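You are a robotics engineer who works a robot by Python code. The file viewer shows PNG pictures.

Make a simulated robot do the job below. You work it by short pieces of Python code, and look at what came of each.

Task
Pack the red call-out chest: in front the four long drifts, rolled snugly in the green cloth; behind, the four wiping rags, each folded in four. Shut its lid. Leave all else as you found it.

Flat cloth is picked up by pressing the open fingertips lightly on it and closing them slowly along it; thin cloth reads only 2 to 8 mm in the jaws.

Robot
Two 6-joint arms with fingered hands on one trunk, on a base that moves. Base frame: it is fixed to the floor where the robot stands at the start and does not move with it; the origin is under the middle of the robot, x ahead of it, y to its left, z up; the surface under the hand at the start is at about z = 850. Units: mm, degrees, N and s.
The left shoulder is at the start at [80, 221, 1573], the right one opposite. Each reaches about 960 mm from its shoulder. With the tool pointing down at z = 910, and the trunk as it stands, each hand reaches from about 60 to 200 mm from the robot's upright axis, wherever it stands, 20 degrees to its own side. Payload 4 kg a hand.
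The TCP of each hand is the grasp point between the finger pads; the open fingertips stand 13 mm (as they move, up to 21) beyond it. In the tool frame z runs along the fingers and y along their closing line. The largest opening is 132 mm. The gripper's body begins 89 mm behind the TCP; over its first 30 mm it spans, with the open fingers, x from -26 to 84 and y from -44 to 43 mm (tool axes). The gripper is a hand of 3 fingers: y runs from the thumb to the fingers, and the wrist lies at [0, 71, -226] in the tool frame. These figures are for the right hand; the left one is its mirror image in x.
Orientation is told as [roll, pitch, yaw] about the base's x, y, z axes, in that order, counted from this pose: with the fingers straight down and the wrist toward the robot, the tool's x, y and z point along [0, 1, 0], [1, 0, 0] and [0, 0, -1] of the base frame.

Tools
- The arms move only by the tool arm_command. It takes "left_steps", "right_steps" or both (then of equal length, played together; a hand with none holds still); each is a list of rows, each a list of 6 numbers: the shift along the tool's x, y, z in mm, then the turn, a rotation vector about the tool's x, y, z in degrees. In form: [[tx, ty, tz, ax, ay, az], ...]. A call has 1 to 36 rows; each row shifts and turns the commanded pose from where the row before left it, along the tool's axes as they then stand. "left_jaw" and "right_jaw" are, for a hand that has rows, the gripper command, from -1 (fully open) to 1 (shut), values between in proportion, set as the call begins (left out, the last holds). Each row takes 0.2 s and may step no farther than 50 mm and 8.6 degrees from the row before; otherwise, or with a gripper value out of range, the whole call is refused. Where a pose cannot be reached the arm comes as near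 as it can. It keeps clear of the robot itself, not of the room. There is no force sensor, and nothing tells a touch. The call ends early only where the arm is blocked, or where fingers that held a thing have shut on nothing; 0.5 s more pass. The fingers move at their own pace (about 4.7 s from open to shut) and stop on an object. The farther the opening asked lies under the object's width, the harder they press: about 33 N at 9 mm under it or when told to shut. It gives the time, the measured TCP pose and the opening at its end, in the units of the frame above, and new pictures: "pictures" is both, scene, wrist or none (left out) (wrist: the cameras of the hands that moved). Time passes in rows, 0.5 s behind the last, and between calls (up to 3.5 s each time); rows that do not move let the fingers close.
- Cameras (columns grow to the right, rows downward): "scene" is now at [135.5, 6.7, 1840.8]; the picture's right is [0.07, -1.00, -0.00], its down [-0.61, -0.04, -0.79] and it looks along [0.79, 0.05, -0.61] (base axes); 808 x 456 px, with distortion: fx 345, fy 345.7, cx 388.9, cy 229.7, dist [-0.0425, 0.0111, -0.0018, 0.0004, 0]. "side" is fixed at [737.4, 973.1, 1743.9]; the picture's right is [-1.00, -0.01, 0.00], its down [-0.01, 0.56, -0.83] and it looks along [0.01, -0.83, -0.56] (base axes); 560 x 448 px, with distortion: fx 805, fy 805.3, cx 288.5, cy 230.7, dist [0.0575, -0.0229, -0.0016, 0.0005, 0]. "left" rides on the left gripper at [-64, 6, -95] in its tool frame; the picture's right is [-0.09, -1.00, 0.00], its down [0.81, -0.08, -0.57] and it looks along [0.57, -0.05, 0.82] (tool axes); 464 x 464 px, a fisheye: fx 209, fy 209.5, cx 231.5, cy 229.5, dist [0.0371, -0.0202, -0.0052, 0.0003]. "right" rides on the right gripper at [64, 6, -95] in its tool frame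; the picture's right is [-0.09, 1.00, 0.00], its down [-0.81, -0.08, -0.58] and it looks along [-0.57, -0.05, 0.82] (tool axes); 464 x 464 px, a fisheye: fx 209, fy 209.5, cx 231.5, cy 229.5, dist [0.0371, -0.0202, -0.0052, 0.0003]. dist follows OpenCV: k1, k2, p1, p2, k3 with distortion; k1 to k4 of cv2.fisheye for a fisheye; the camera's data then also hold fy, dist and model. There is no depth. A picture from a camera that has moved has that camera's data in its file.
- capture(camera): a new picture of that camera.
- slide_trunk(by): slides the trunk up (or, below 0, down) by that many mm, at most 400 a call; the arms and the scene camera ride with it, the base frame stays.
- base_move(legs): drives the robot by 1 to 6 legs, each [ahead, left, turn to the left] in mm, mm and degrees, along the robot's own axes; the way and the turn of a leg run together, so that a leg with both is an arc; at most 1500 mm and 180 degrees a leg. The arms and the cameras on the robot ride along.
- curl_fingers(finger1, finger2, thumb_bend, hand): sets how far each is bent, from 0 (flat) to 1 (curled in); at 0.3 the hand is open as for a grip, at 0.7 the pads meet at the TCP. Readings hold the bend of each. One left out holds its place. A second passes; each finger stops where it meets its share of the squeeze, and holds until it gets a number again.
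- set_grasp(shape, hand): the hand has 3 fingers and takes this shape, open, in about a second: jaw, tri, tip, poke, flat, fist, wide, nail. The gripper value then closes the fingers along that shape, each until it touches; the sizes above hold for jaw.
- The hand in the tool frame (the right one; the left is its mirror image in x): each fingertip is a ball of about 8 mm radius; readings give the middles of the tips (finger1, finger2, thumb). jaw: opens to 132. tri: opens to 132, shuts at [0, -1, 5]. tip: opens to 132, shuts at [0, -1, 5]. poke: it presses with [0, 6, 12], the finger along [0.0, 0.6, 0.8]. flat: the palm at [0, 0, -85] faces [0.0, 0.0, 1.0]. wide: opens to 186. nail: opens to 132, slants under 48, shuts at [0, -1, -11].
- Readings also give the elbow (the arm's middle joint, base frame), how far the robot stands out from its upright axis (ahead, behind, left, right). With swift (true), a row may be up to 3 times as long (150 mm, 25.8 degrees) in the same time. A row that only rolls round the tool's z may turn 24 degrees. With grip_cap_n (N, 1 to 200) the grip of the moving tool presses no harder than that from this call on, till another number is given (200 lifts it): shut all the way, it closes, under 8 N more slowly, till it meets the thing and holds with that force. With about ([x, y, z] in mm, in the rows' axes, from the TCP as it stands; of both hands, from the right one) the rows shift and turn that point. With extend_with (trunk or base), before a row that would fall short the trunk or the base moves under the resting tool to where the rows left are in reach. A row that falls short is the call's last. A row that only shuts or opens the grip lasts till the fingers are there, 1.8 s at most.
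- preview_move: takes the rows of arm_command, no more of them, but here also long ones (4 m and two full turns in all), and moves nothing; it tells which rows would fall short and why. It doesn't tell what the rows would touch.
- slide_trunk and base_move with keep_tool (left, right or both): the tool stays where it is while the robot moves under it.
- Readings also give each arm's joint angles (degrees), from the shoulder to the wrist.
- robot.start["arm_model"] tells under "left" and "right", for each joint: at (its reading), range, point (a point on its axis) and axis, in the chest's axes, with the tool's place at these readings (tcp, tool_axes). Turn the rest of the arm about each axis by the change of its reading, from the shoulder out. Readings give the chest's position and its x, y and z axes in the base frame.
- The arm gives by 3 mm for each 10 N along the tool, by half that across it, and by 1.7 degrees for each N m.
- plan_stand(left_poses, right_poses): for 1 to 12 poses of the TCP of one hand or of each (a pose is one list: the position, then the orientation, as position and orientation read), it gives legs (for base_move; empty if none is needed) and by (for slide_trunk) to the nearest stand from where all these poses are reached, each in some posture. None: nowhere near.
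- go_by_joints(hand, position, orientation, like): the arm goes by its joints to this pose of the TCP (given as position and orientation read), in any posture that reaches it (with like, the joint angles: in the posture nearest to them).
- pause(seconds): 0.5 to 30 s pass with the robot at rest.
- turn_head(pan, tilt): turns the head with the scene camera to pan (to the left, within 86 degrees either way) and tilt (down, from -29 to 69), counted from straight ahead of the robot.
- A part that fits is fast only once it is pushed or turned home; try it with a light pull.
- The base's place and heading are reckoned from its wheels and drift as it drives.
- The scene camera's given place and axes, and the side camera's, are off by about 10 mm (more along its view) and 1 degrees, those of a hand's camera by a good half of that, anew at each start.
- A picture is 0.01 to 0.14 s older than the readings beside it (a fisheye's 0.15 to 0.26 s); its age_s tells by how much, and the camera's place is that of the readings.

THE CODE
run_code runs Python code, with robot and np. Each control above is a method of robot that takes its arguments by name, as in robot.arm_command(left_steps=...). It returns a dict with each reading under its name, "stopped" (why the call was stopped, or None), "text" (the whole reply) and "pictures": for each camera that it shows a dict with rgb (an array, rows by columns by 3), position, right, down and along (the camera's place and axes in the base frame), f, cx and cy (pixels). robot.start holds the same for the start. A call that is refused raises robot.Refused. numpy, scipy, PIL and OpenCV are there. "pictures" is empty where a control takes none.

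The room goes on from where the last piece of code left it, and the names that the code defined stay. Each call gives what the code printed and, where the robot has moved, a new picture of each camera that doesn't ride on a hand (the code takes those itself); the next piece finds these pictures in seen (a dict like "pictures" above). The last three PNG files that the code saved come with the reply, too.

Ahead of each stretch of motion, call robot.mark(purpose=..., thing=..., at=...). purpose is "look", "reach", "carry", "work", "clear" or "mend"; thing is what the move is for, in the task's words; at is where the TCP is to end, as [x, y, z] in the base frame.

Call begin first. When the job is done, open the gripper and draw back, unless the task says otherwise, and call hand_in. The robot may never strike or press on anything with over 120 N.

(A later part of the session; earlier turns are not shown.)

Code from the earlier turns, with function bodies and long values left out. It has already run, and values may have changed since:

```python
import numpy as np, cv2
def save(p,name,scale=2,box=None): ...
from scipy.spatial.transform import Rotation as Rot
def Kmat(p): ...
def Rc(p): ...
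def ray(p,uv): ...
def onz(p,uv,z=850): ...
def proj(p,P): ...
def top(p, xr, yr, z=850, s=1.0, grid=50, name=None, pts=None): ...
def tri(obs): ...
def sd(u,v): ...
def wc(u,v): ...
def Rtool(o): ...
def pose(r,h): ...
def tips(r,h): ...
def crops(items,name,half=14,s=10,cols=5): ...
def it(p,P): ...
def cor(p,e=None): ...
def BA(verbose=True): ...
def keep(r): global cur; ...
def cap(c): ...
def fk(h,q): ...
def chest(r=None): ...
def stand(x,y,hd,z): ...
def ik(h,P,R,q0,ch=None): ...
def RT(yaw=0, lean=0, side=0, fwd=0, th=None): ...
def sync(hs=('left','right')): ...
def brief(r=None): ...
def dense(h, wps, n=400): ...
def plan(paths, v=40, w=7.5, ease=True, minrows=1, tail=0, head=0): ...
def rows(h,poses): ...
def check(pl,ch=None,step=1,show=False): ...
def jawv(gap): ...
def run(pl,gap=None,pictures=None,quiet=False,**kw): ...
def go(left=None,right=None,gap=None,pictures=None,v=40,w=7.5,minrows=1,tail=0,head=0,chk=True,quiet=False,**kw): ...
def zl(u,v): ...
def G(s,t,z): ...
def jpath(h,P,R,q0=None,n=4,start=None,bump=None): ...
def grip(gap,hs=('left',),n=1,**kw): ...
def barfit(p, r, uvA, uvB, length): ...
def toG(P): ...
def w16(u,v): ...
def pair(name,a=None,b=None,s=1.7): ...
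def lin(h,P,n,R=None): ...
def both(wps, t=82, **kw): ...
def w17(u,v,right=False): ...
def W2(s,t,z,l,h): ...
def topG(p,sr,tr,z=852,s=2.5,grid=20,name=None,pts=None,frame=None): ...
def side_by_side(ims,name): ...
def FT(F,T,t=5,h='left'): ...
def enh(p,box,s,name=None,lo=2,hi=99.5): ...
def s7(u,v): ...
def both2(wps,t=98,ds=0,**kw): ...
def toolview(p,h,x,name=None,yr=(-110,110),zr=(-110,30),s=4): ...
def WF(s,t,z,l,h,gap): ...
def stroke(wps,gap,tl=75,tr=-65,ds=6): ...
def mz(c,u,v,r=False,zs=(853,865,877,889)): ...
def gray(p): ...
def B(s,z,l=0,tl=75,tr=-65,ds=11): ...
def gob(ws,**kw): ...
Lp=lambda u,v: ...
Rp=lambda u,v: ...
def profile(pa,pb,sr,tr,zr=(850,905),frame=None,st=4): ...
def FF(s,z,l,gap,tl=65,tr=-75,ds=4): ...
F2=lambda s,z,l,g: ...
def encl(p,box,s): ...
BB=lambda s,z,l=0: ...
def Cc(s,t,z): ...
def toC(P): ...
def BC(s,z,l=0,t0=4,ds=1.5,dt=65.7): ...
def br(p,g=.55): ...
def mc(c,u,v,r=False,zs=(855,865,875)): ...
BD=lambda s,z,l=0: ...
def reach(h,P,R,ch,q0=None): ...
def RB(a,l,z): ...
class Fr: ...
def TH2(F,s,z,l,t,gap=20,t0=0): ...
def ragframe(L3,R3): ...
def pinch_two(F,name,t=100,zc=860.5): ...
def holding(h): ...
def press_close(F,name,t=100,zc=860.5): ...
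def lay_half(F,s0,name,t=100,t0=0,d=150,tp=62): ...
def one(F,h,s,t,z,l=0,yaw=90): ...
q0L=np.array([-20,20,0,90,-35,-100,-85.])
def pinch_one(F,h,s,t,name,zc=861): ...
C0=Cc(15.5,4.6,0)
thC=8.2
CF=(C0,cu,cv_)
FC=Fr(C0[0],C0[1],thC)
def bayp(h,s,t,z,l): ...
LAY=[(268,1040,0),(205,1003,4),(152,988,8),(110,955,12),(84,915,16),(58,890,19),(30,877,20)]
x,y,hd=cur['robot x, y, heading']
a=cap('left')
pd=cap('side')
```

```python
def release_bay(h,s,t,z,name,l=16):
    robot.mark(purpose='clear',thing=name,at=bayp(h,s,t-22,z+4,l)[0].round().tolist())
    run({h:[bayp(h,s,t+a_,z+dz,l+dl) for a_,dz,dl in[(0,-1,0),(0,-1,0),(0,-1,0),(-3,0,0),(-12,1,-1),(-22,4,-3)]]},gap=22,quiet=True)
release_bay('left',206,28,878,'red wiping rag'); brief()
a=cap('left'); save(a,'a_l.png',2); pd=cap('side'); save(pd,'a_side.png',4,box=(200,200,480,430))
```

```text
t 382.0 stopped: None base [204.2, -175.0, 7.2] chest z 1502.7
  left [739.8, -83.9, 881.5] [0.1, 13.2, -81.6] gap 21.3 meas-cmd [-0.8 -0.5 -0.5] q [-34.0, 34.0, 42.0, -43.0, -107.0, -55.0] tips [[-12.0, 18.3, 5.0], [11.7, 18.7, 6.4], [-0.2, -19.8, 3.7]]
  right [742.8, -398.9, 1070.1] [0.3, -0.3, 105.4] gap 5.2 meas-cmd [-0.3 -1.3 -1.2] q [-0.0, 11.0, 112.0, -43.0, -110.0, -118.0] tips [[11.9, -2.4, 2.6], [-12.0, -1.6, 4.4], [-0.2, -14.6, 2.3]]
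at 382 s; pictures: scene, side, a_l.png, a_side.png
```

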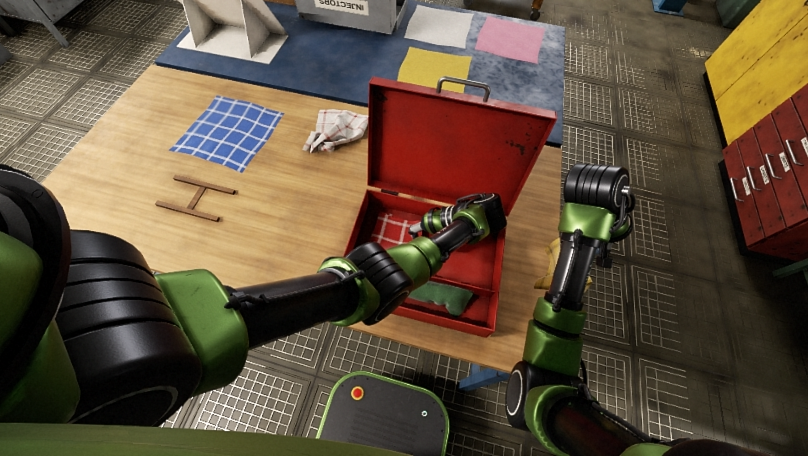

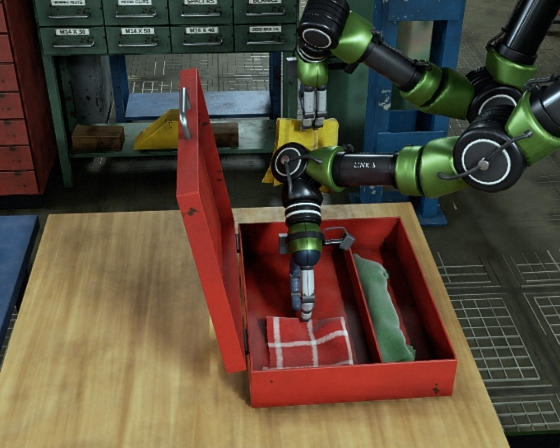

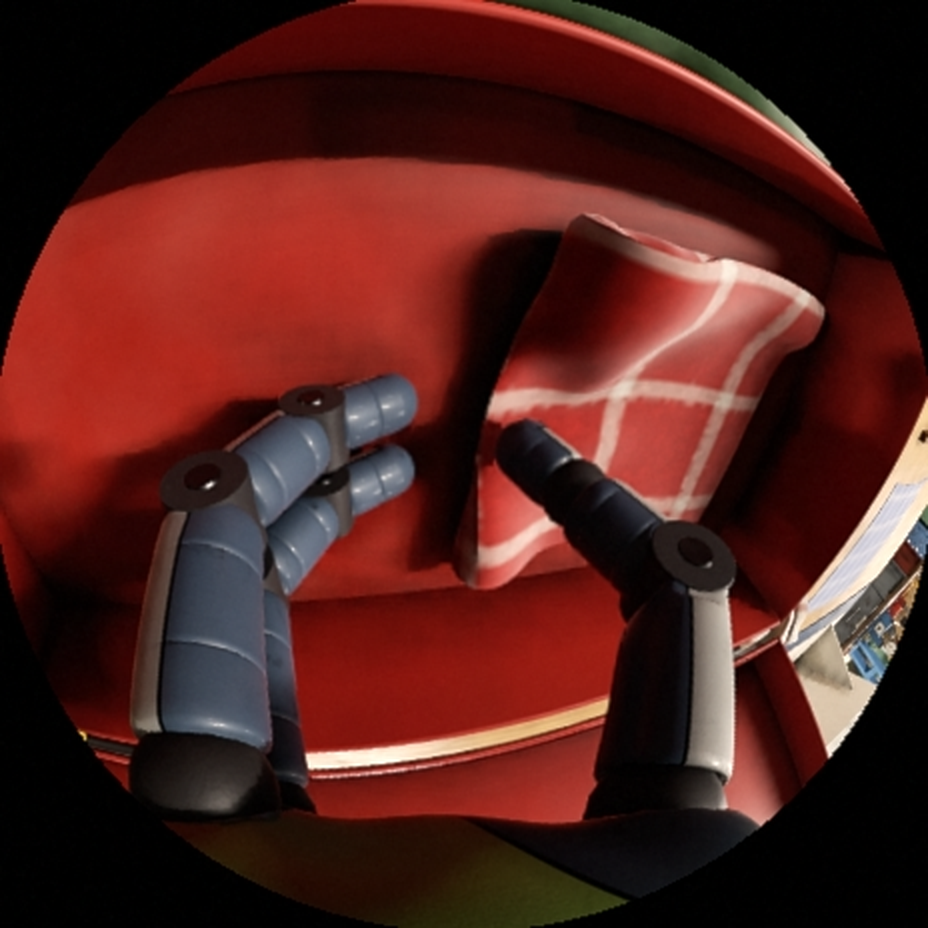

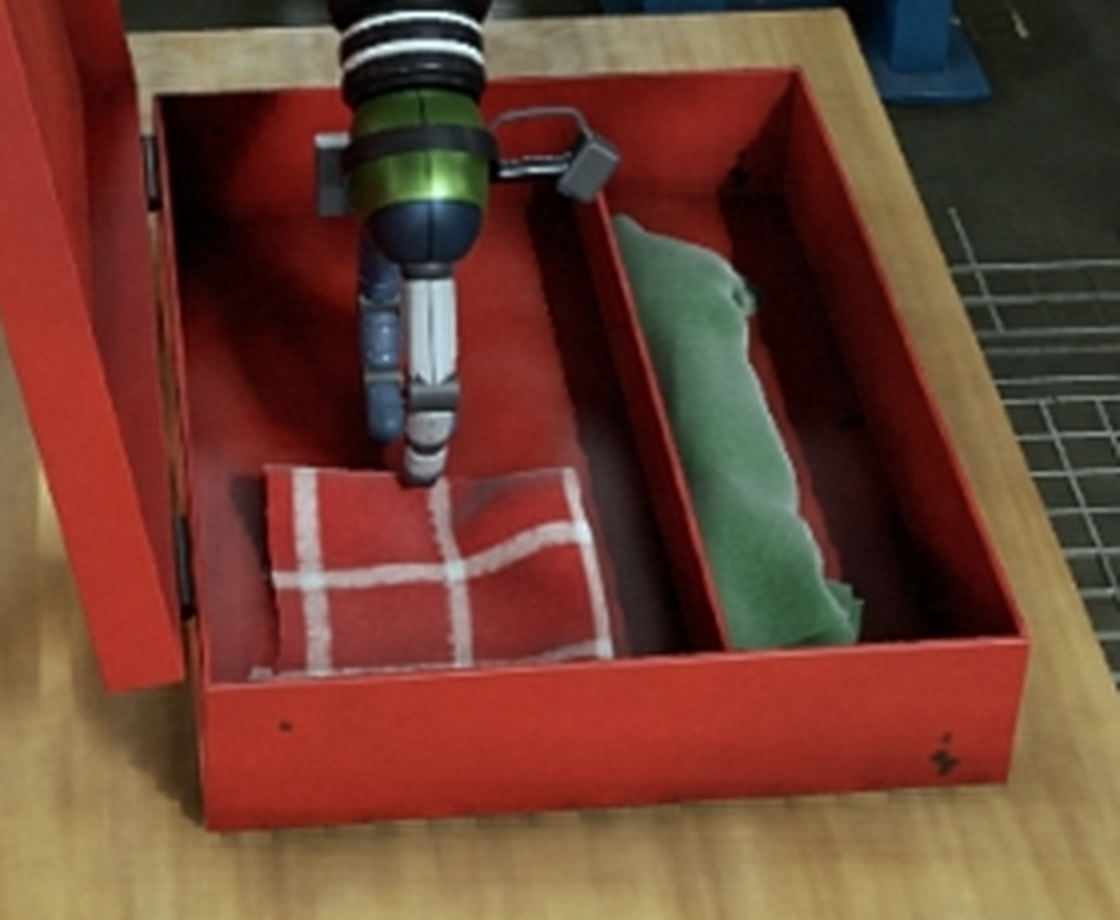

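```python
C0old=np.array([522.72518673,-125.15553378,0]); thold=7.1
def corS(p):
    q=cor(p); Rz=Rot.from_euler('z',thC-thold,degrees=True)
    q['position']=C0+Rz.apply(q['position']-C0old)
    for k in('right','down','along'): q[k]=Rz.apply(q[k])
    return q
cD=corS(pd); cL=cor(a)
s4=lambda u,v,o=(200,200),k=4:np.array([(u+.5)/k-.5+o[0],(v+.5)/k-.5+o[1]])
h2=lambda u,v:np.array([(u+.5)/2-.5,(v+.5)/2-.5])
print('rim',[toC(onz(cD,s4(*u),925)[0]).round(1) for u in[(1027,634),(205,686),(801,68),(158,95)]])
for n,l_,s_ in[('near fold corner',(587,215),(572,467)),('far fold corner',(478,586),(265,465)),('cross',(622,391),(455,573)),('near mid',(730,266),(581,531)),('near outer',(806,298),(603,648))]:
    P,e=tri([(cL,h2(*l_)),(cD,s4(*s_))]); print(n,toC(P).round(1),e)
```

```text
rim [array([  1.3, 194.8, 925. ]), array([308.4, 197.3, 925. ]), array([   2.3, -198.1,  925. ]), array([ 307.4, -198.7,  925. ])]
near fold corner [142.7  31.2 879.5] [array([-1.6,  4.7]), array([ 1.5, -0. ])]
far fold corner [272.5  20.3 878.6] [array([-1.,  2.]), array([0.7, 0.8])]
cross [198.1  70.9 859.3] [array([-0.5,  1.2]), array([0.5, 0.2])]
near mid [146.1  77.3 884.4] [array([-1.8,  4.1]), array([ 1.6, -0.1])]
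near outer [147.  136.9 875.5] [array([-1. ,  2.1]), array([ 1.2, -0.1])]
at 382 s; pictures: none, as the robot has not moved
```

```python
def thp(h,s,t,z,l,gap=22):
    P,R=bayp(h,s,t,z,l); return (P-R@np.array([0,-(gap/2+9),4.]),R)
robot.mark(purpose='work',thing='red wiping rag',at=thp('left',160,52,868,-6)[0].round().tolist())
go(left=[thp('left',188,36,900,6),thp('left',163,54,896,-2),thp('left',160,52,868,-6)],v=12,w=6,tail=1)
a=cap('left'); save(a,'a_l.png',2); pd=cap('side'); save(pd,'a_side.png',4,box=(200,200,480,430))
```

```text
check left 10 rows err 0.0 jump 9 min [ -34.   15.   45.  -43. -110.  -67.] max [ -27.   32.   77.  -31. -104.  -57.]
t 385.1 stopped: None base [204.2, -175.0, 7.2] chest z 1502.7
  left [690.5, -64.2, 873.4] [-0.1, -6.0, -81.6] gap 21.6 meas-cmd [-0.8 -0.5 -0.7] q [-28.0, 14.0, 76.0, -30.0, -105.0, -65.0] tips [[-12.0, 18.3, 5.0], [11.7, 18.7, 6.4], [-0.2, -19.8, 3.7]]
  right [742.6, -398.5, 1070.3] [0.3, -0.3, 105.4] gap 5.2 meas-cmd [-0.5 -0.9 -1. ] q [-0.0, 11.0, 112.0, -43.0, -110.0, -118.0] tips [[11.9, -2.4, 2.6], [-12.0, -1.6, 4.4], [-0.2, -14.6, 2.3]]
at 385 s; pictures: scene, side, a_l.png, a_side.png
```

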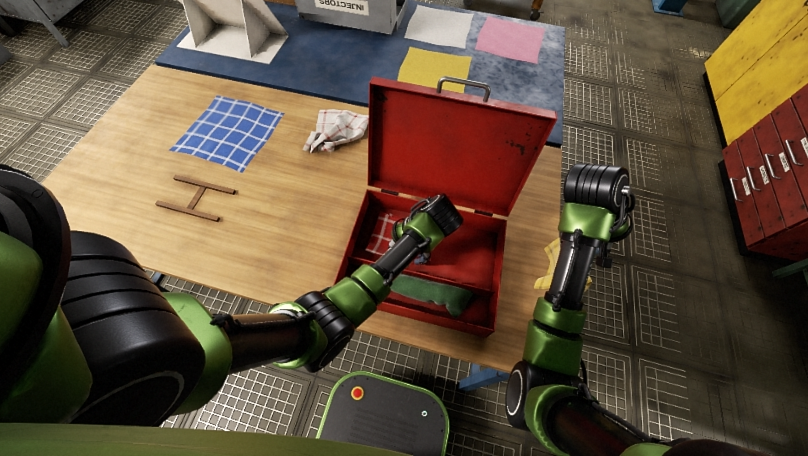

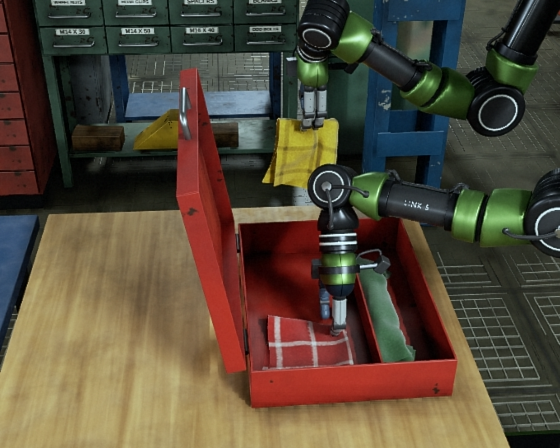

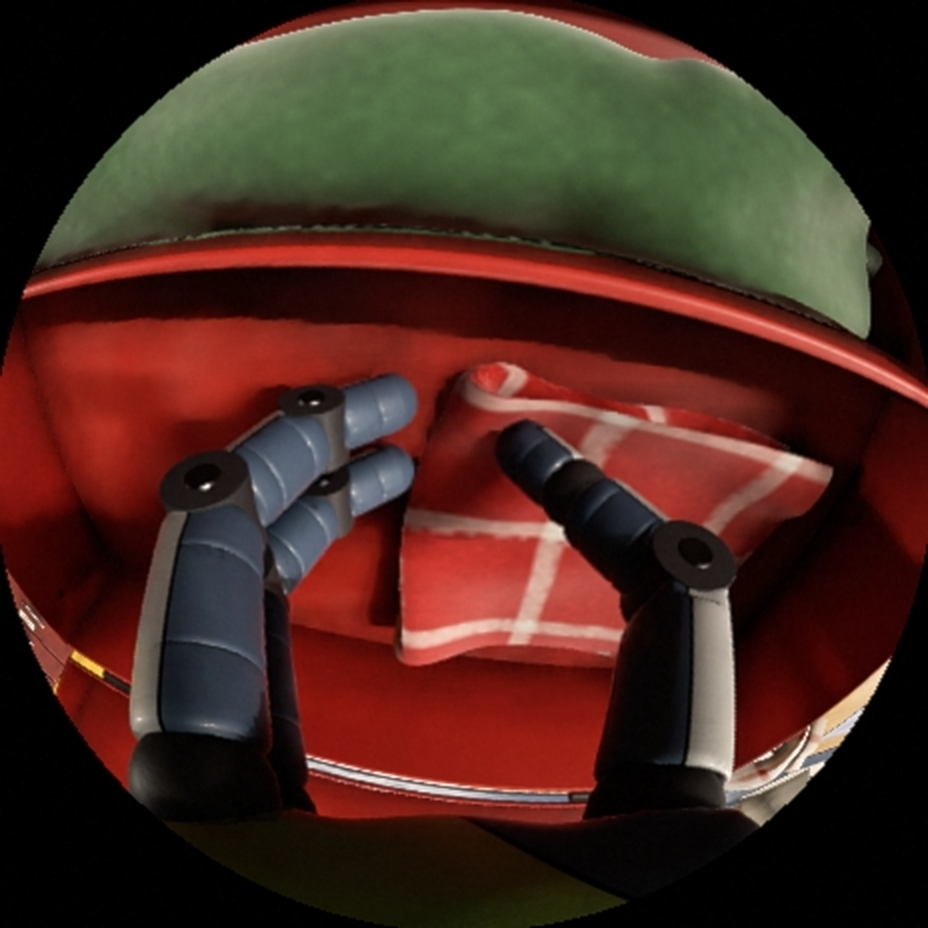

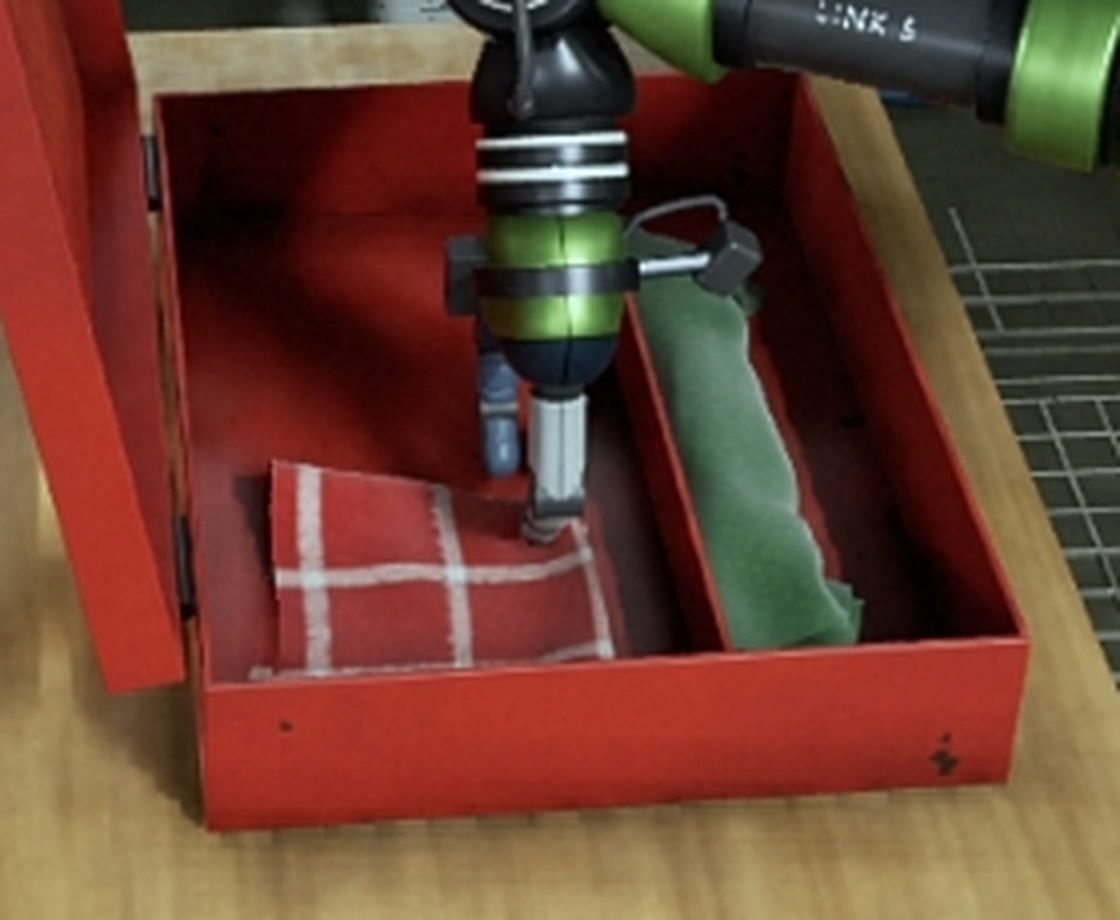

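```python
robot.mark(purpose='carry',thing='yellow wiping rag',at=FC(204,-28,878).round().tolist())
Lw=[thp('left',162,54,915,-4),(FC(172,85,975),RT(-105,0,th=thC)),(FC(172,190,1010),RT(-130,0,th=thC)),(FC(165,255,1015),RT(-152,0,th=thC)),(FC(160,270,1015),RT(-165,0,th=thC))]
Rw=[bayp('right',185,285,1052,0),bayp('right',196,262,1034,0),bayp('right',200,205,1003,3),bayp('right',202,152,988,7),bayp('right',202,112,957,11)]
go(left=Lw,right=Rw,gap={'left':37},v=24,w=7,tail=1)
b=cap('right'); save(b,'a_r.png',2); pd=cap('side'); save(pd,'a_side.png',4,box=(200,150,480,430))
```

```text
check left 17 rows err 1.2 jump 9 min [ -28.   -2.   76.  -42. -112. -172.] max [  8.  15. 117.  -6. -76. -67.]
 check right 17 rows err 0.0 jump 5 min [ -28.   12.   73.  -49. -114. -115.] max [  -1.   22.  109.  -43. -111.  -77.]
t 389.2 stopped: None base [204.2, -175.0, 7.2] chest z 1502.7
  left [656.6, 171.4, 1014.1] [0.1, -0.1, -156.7] gap 36.1 meas-cmd [-0.8  0.  -0.9] q [8.0, -3.0, 118.0, -5.0, -76.0, -172.0] tips [[-11.5, 26.3, 5.3], [12.5, 25.7, 7.1], [0.0, -28.3, 4.5]]
  right [752.7, -200.2, 956.7] [-0.1, 10.9, 98.2] gap 5.2 meas-cmd [-0.7  0.5 -0.3] q [-28.0, 21.0, 75.0, -50.0, -114.0, -77.0] tips [[11.9, -2.4, 2.6], [-12.0, -1.6, 4.4], [-0.2, -14.6, 2.3]]
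at 390 s; pictures: scene, side, a_r.png, a_side.png
```

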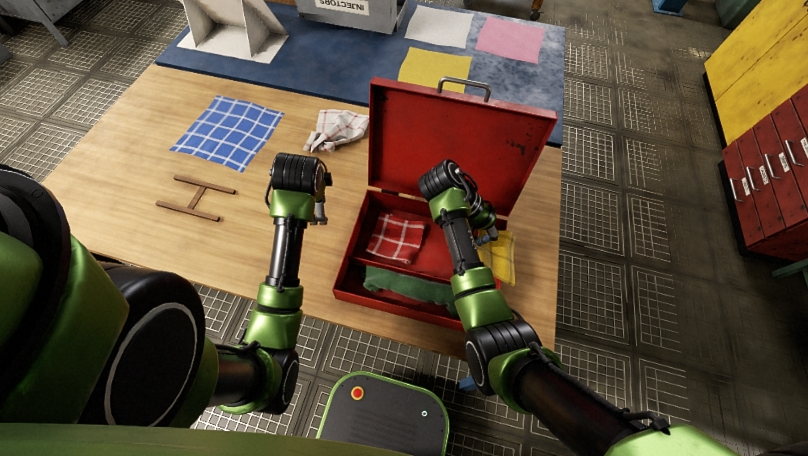

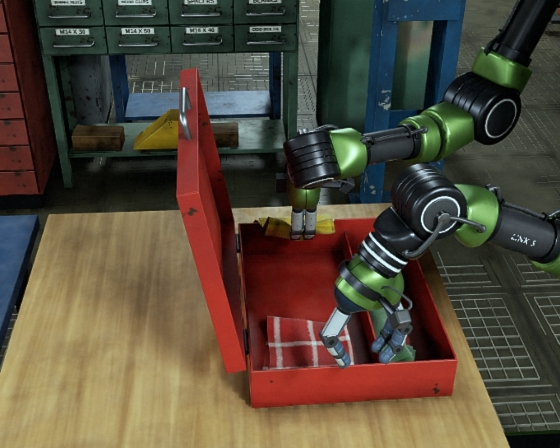

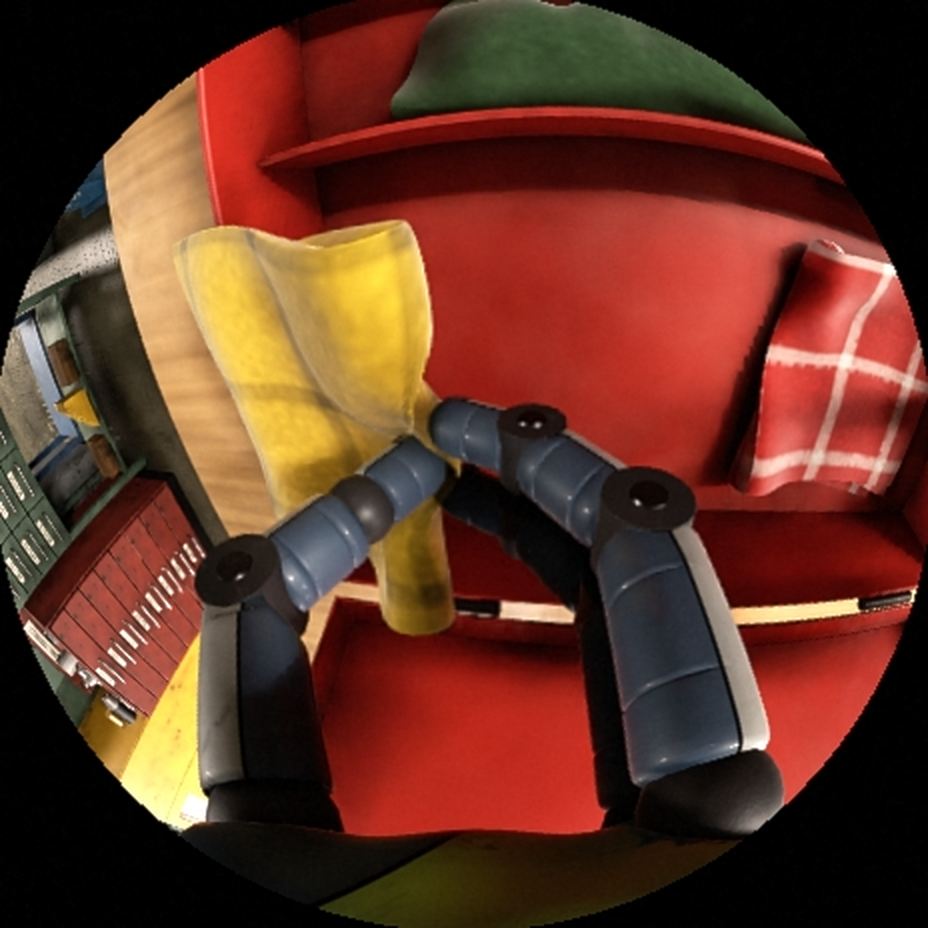

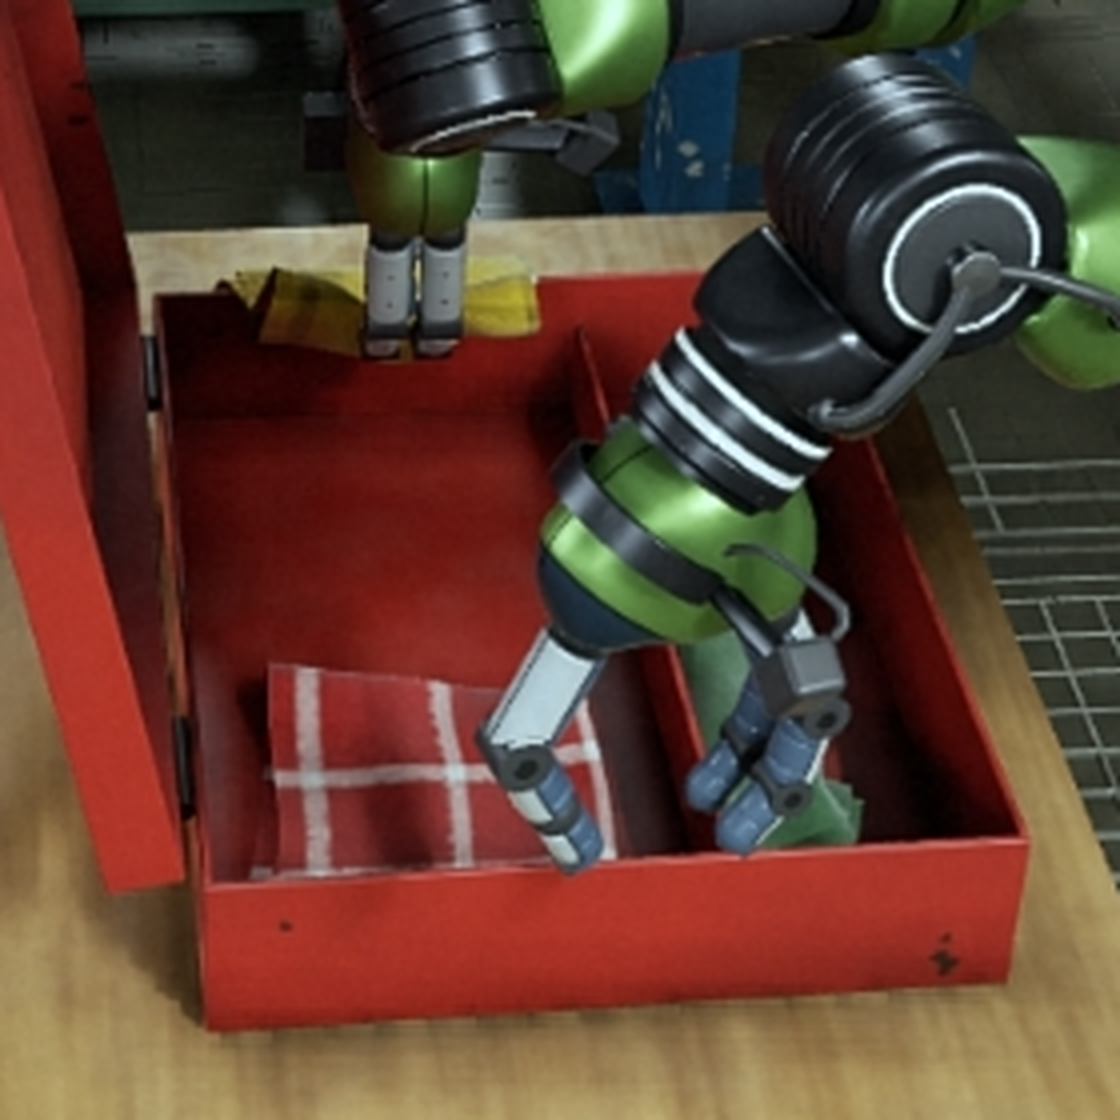

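```python
go(right=[bayp('right',203,88,918,13),bayp('right',204,64,892,15),bayp('right',204,34,878,15)],v=16,w=6,tail=1)
b=cap('right'); save(b,'a_r.png',2); pd=cap('side'); save(pd,'a_side.png',4,box=(200,150,480,430))
topG(b,(90,320),(-210,60),z=857,s=3,grid=20,frame=CF,name='a_t.png')
```

```text
check right 10 rows err 0.0 jump 7 min [ -36.   23.   31.  -49. -113.  -76.] max [ -28.   38.   71.  -44. -104.  -52.]
t 392.0 stopped: None base [204.2, -175.0, 7.2] chest z 1502.7
  left [656.2, 171.0, 1014.1] [0.2, -0.1, -156.7] gap 36.1 meas-cmd [-1.2 -0.4 -0.9] q [8.0, -3.0, 118.0, -5.0, -76.0, -172.0] tips [[-11.5, 26.3, 5.3], [12.5, 25.7, 7.1], [0.0, -28.3, 4.5]]
  right [743.4, -124.0, 877.4] [0.0, 15.1, 98.1] gap 5.2 meas-cmd [-0.9 -0.8 -0.6] q [-36.0, 36.0, 35.0, -44.0, -105.0, -54.0] tips [[11.9, -2.4, 2.6], [-12.0, -1.6, 4.4], [-0.2, -14.6, 2.3]]
at 392 s; pictures: scene, side, a_r.png, a_side.png, a_t.png
```

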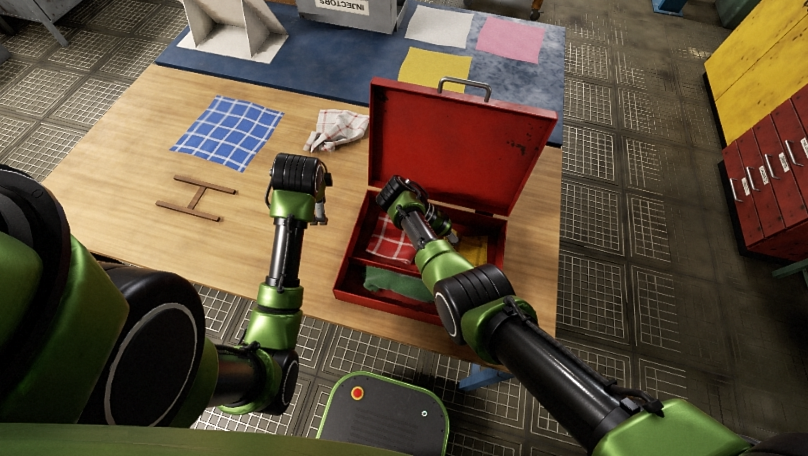

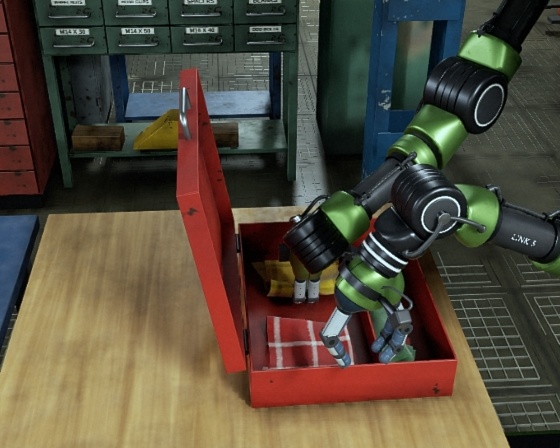

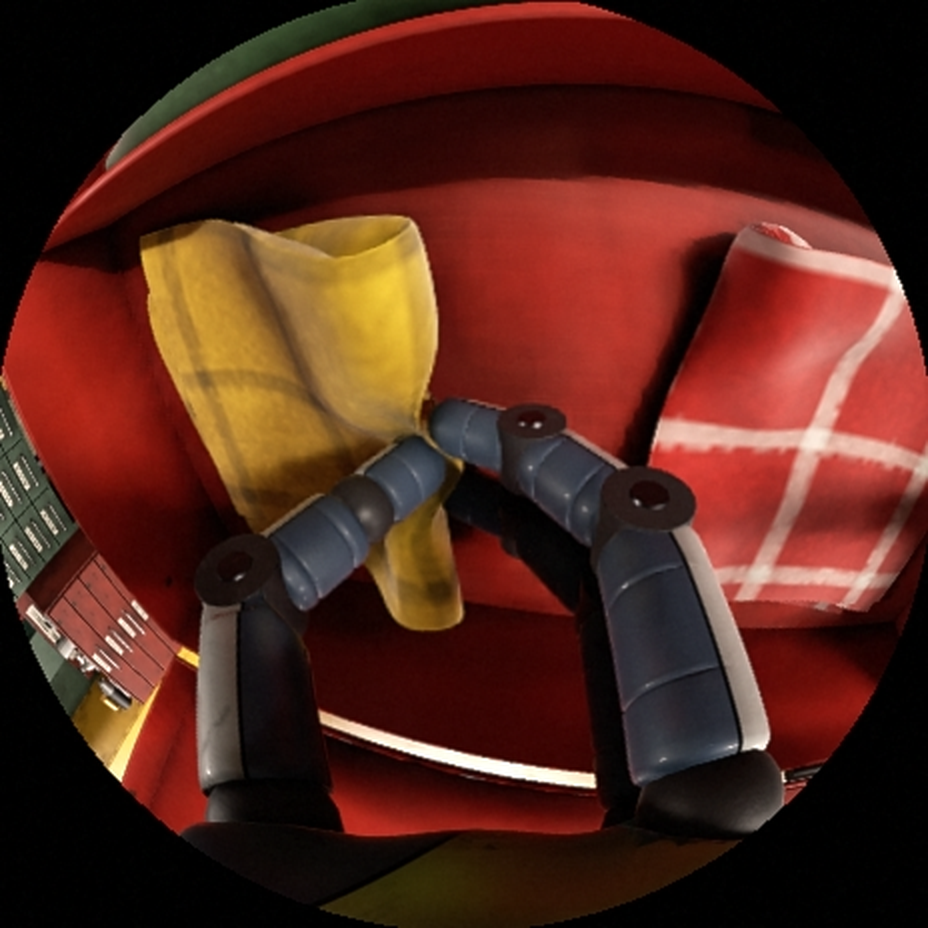

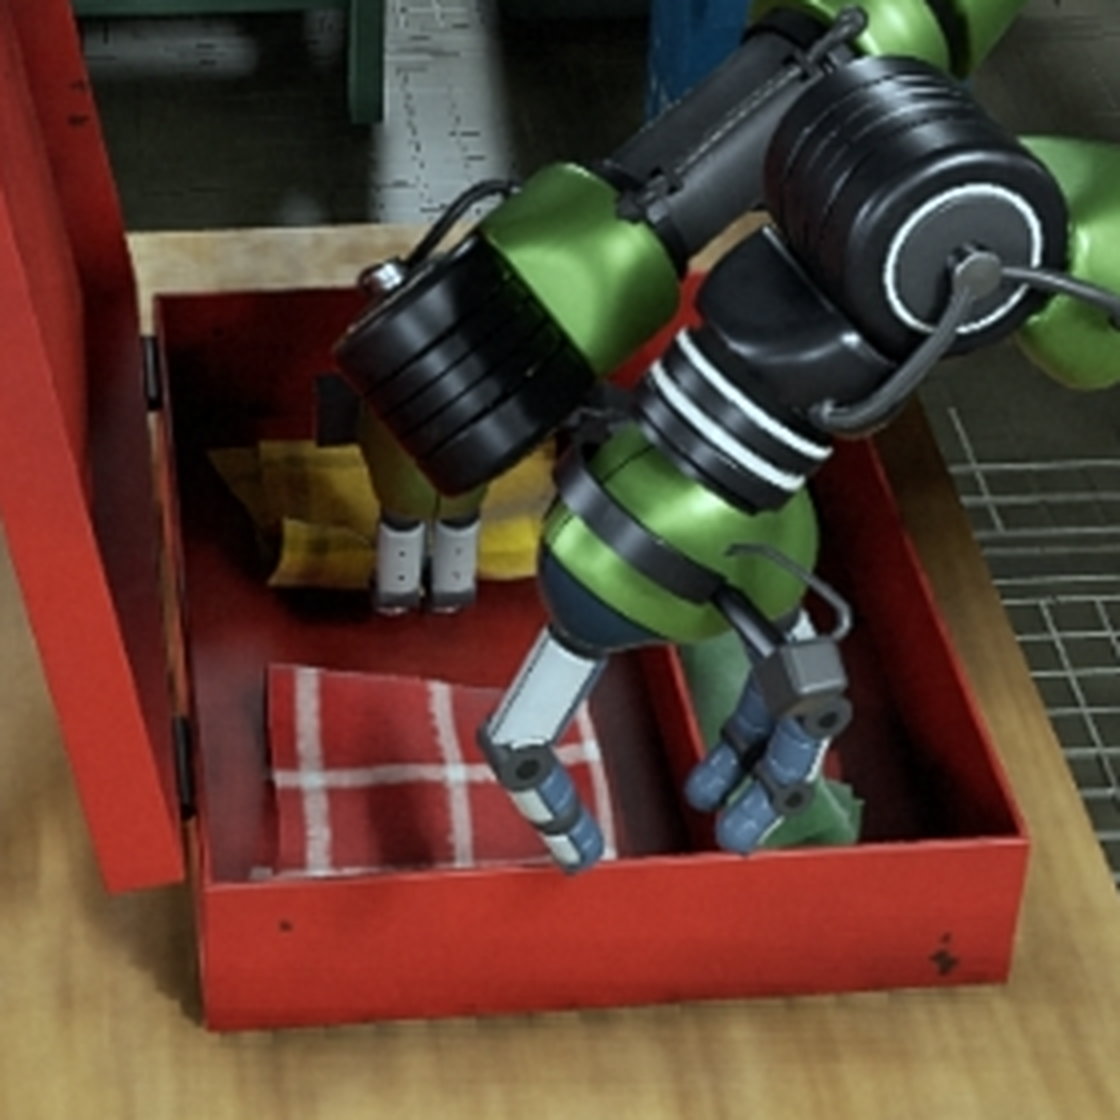

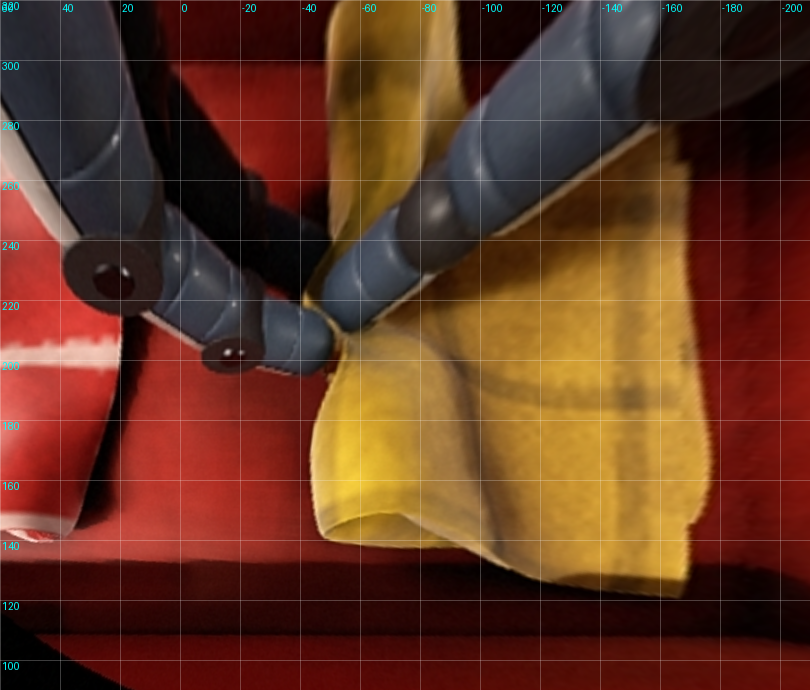

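```python
release_bay('right',204,34,878,'yellow wiping rag',l=15); brief()
b=cap('right'); save(b,'a_r.png',2); pd=cap('side'); save(pd,'a_side.png',4,box=(200,150,480,430))
topG(b,(90,320),(-210,60),z=860,s=3,grid=20,frame=CF,name='a_t.png')
```

```text
t 393.7 stopped: None base [204.2, -175.0, 7.2] chest z 1502.7
  left [656.2, 171.0, 1014.2] [0.2, -0.1, -156.7] gap 36.1 meas-cmd [-1.2 -0.4 -0.8] q [8.0, -3.0, 118.0, -5.0, -76.0, -172.0] tips [[-11.5, 26.3, 5.3], [12.5, 25.7, 7.1], [0.0, -28.3, 4.5]]
  right [740.5, -101.8, 881.6] [0.0, 12.0, 98.2] gap 20.9 meas-cmd [-0.7 -0.3 -0.4] q [-37.0, 37.0, 36.0, -41.0, -105.0, -53.0] tips [[12.0, 18.8, 4.9], [-12.2, 19.2, 5.3], [-0.1, -19.9, 5.1]]
at 394 s; pictures: scene, side, a_r.png, a_side.png, a_t.png
```

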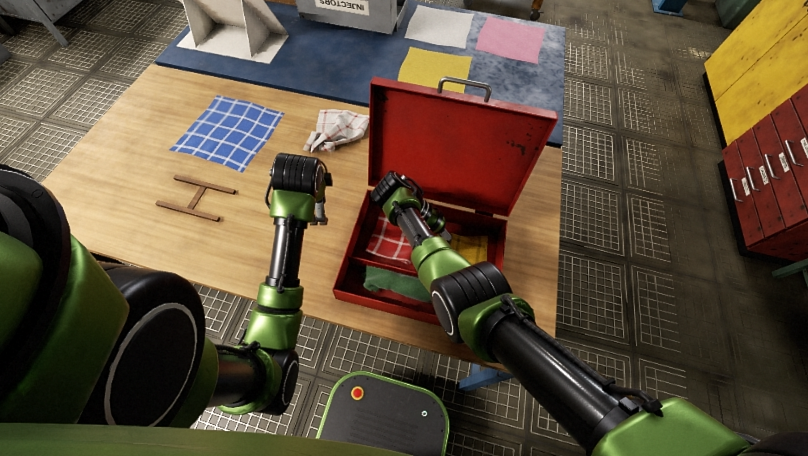

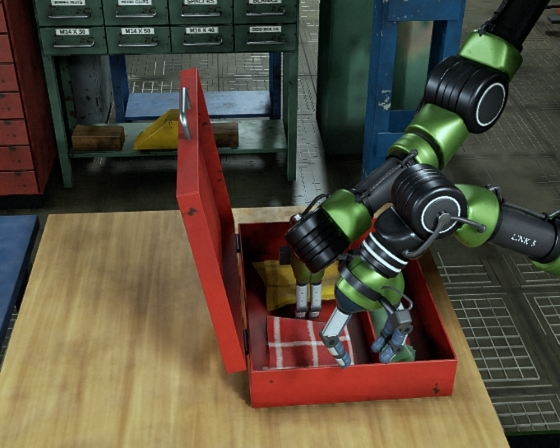

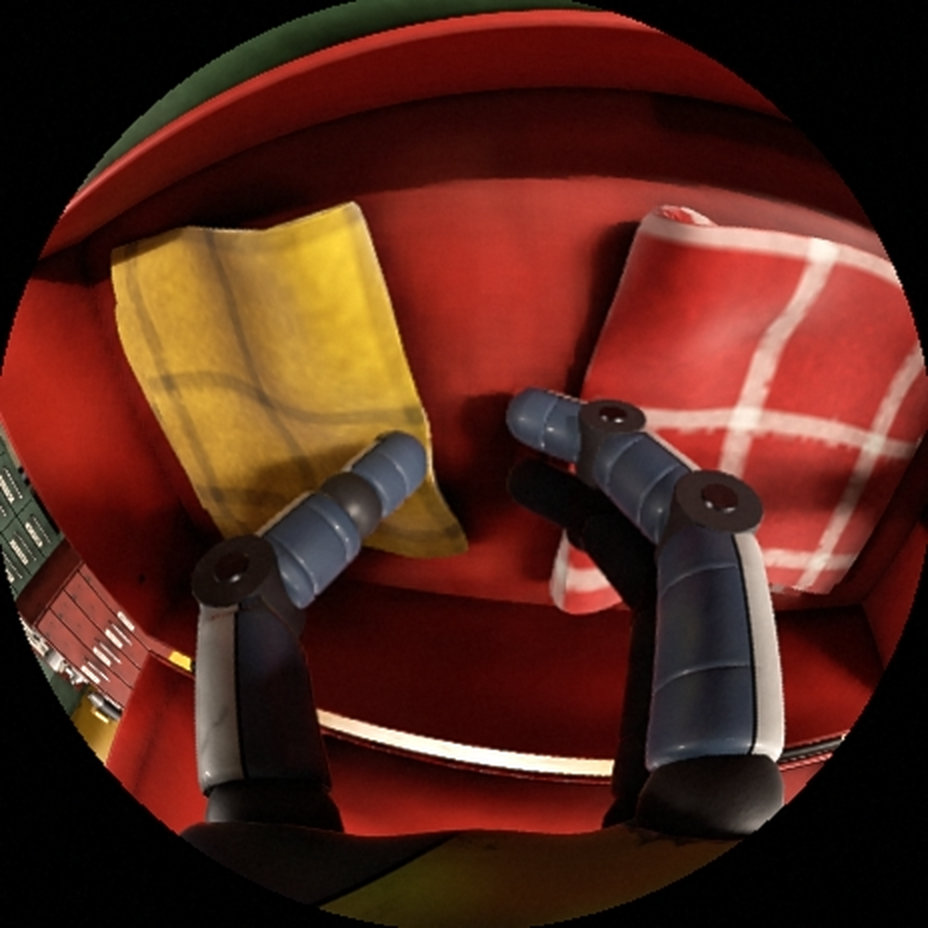

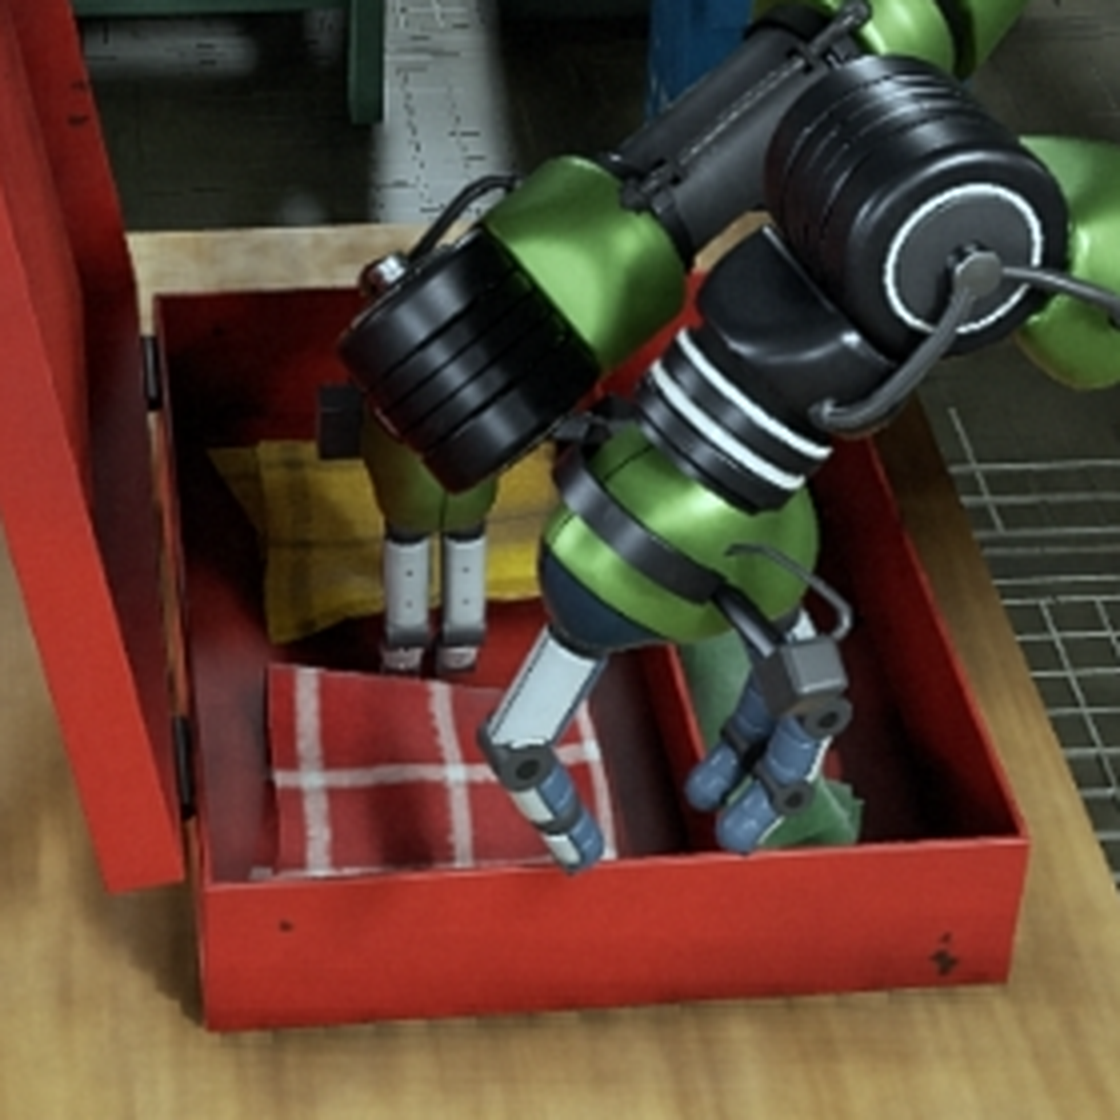

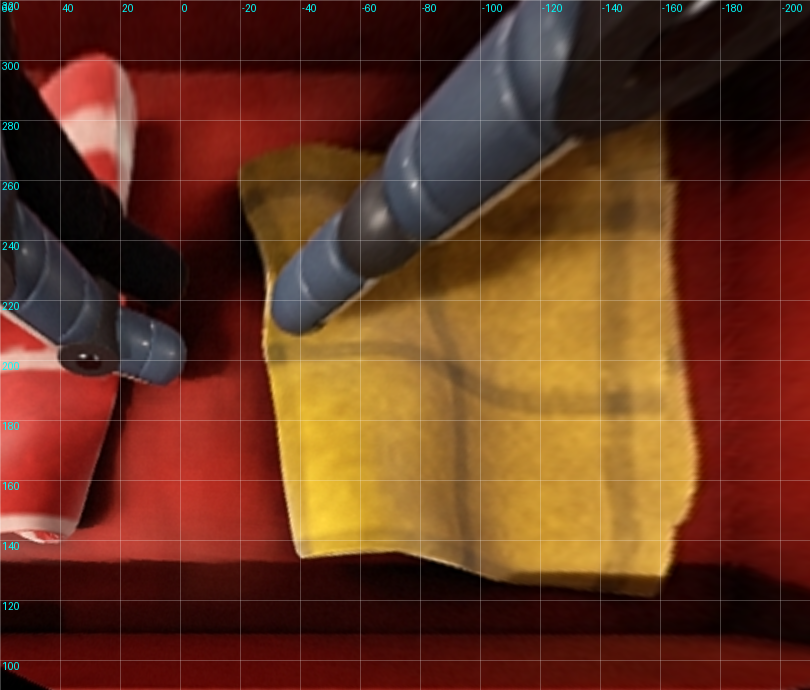

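```python
robot.mark(purpose='work',thing='yellow wiping rag',at=thp('right',164,58,868,-6)[0].round().tolist())
go(right=[thp('right',190,42,902,6),thp('right',166,60,898,-2),thp('right',164,58,868,-6)],v=12,w=6,tail=1,quiet=True)
robot.mark(purpose='clear',thing='yellow wiping rag',at=FC(150,-110,1030).round().tolist())
go(right=[thp('right',165,60,915,-4),(FC(165,-80,975),RT(108,0,th=thC)),(FC(155,-105,1015),RT(140,0,th=thC)),(FC(150,-115,1025),RT(170,0,th=thC))],gap={'right':37},v=26,w=7.5,tail=1)
b=cap('right'); save(b,'a_r.png',2); pd=cap('side'); save(pd,'a_side.png',4,box=(200,150,480,430))
topG(b,(90,320),(-210,210),z=860,s=3,grid=20,frame=CF,name='a_t.png')
```

```text
check right 10 rows err 0.0 jump 10 min [ -36.   18.   39.  -41. -110.  -66.] max [ -30.   36.   73.  -30. -104.  -55.]
 check right 15 rows err 0.0 jump 10 min [ -31.    1.   72.  -42. -111. -153.] max [-21.  18. 116. -19. -82. -65.]
t 399.6 stopped: None base [204.2, -175.0, 7.2] chest z 1502.7
  left [656.3, 170.4, 1014.3] [0.1, -0.1, -156.7] gap 36.1 meas-cmd [-1.1 -1.  -0.7] q [8.0, -3.0, 118.0, -5.0, -76.0, -172.0] tips [[-11.5, 26.3, 5.3], [12.5, 25.7, 7.1], [0.0, -28.3, 4.5]]
  right [702.2, -212.3, 1024.3] [0.2, 0.1, 177.8] gap 36.5 meas-cmd [-0.2 -1.2 -0.7] q [-22.0, 1.0, 116.0, -20.0, -82.0, -152.0] tips [[11.8, 25.0, 5.0], [-12.2, 26.7, 5.5], [0.2, -27.6, 4.5]]
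at 400 s; pictures: scene, side, a_r.png, a_side.png, a_t.png
```

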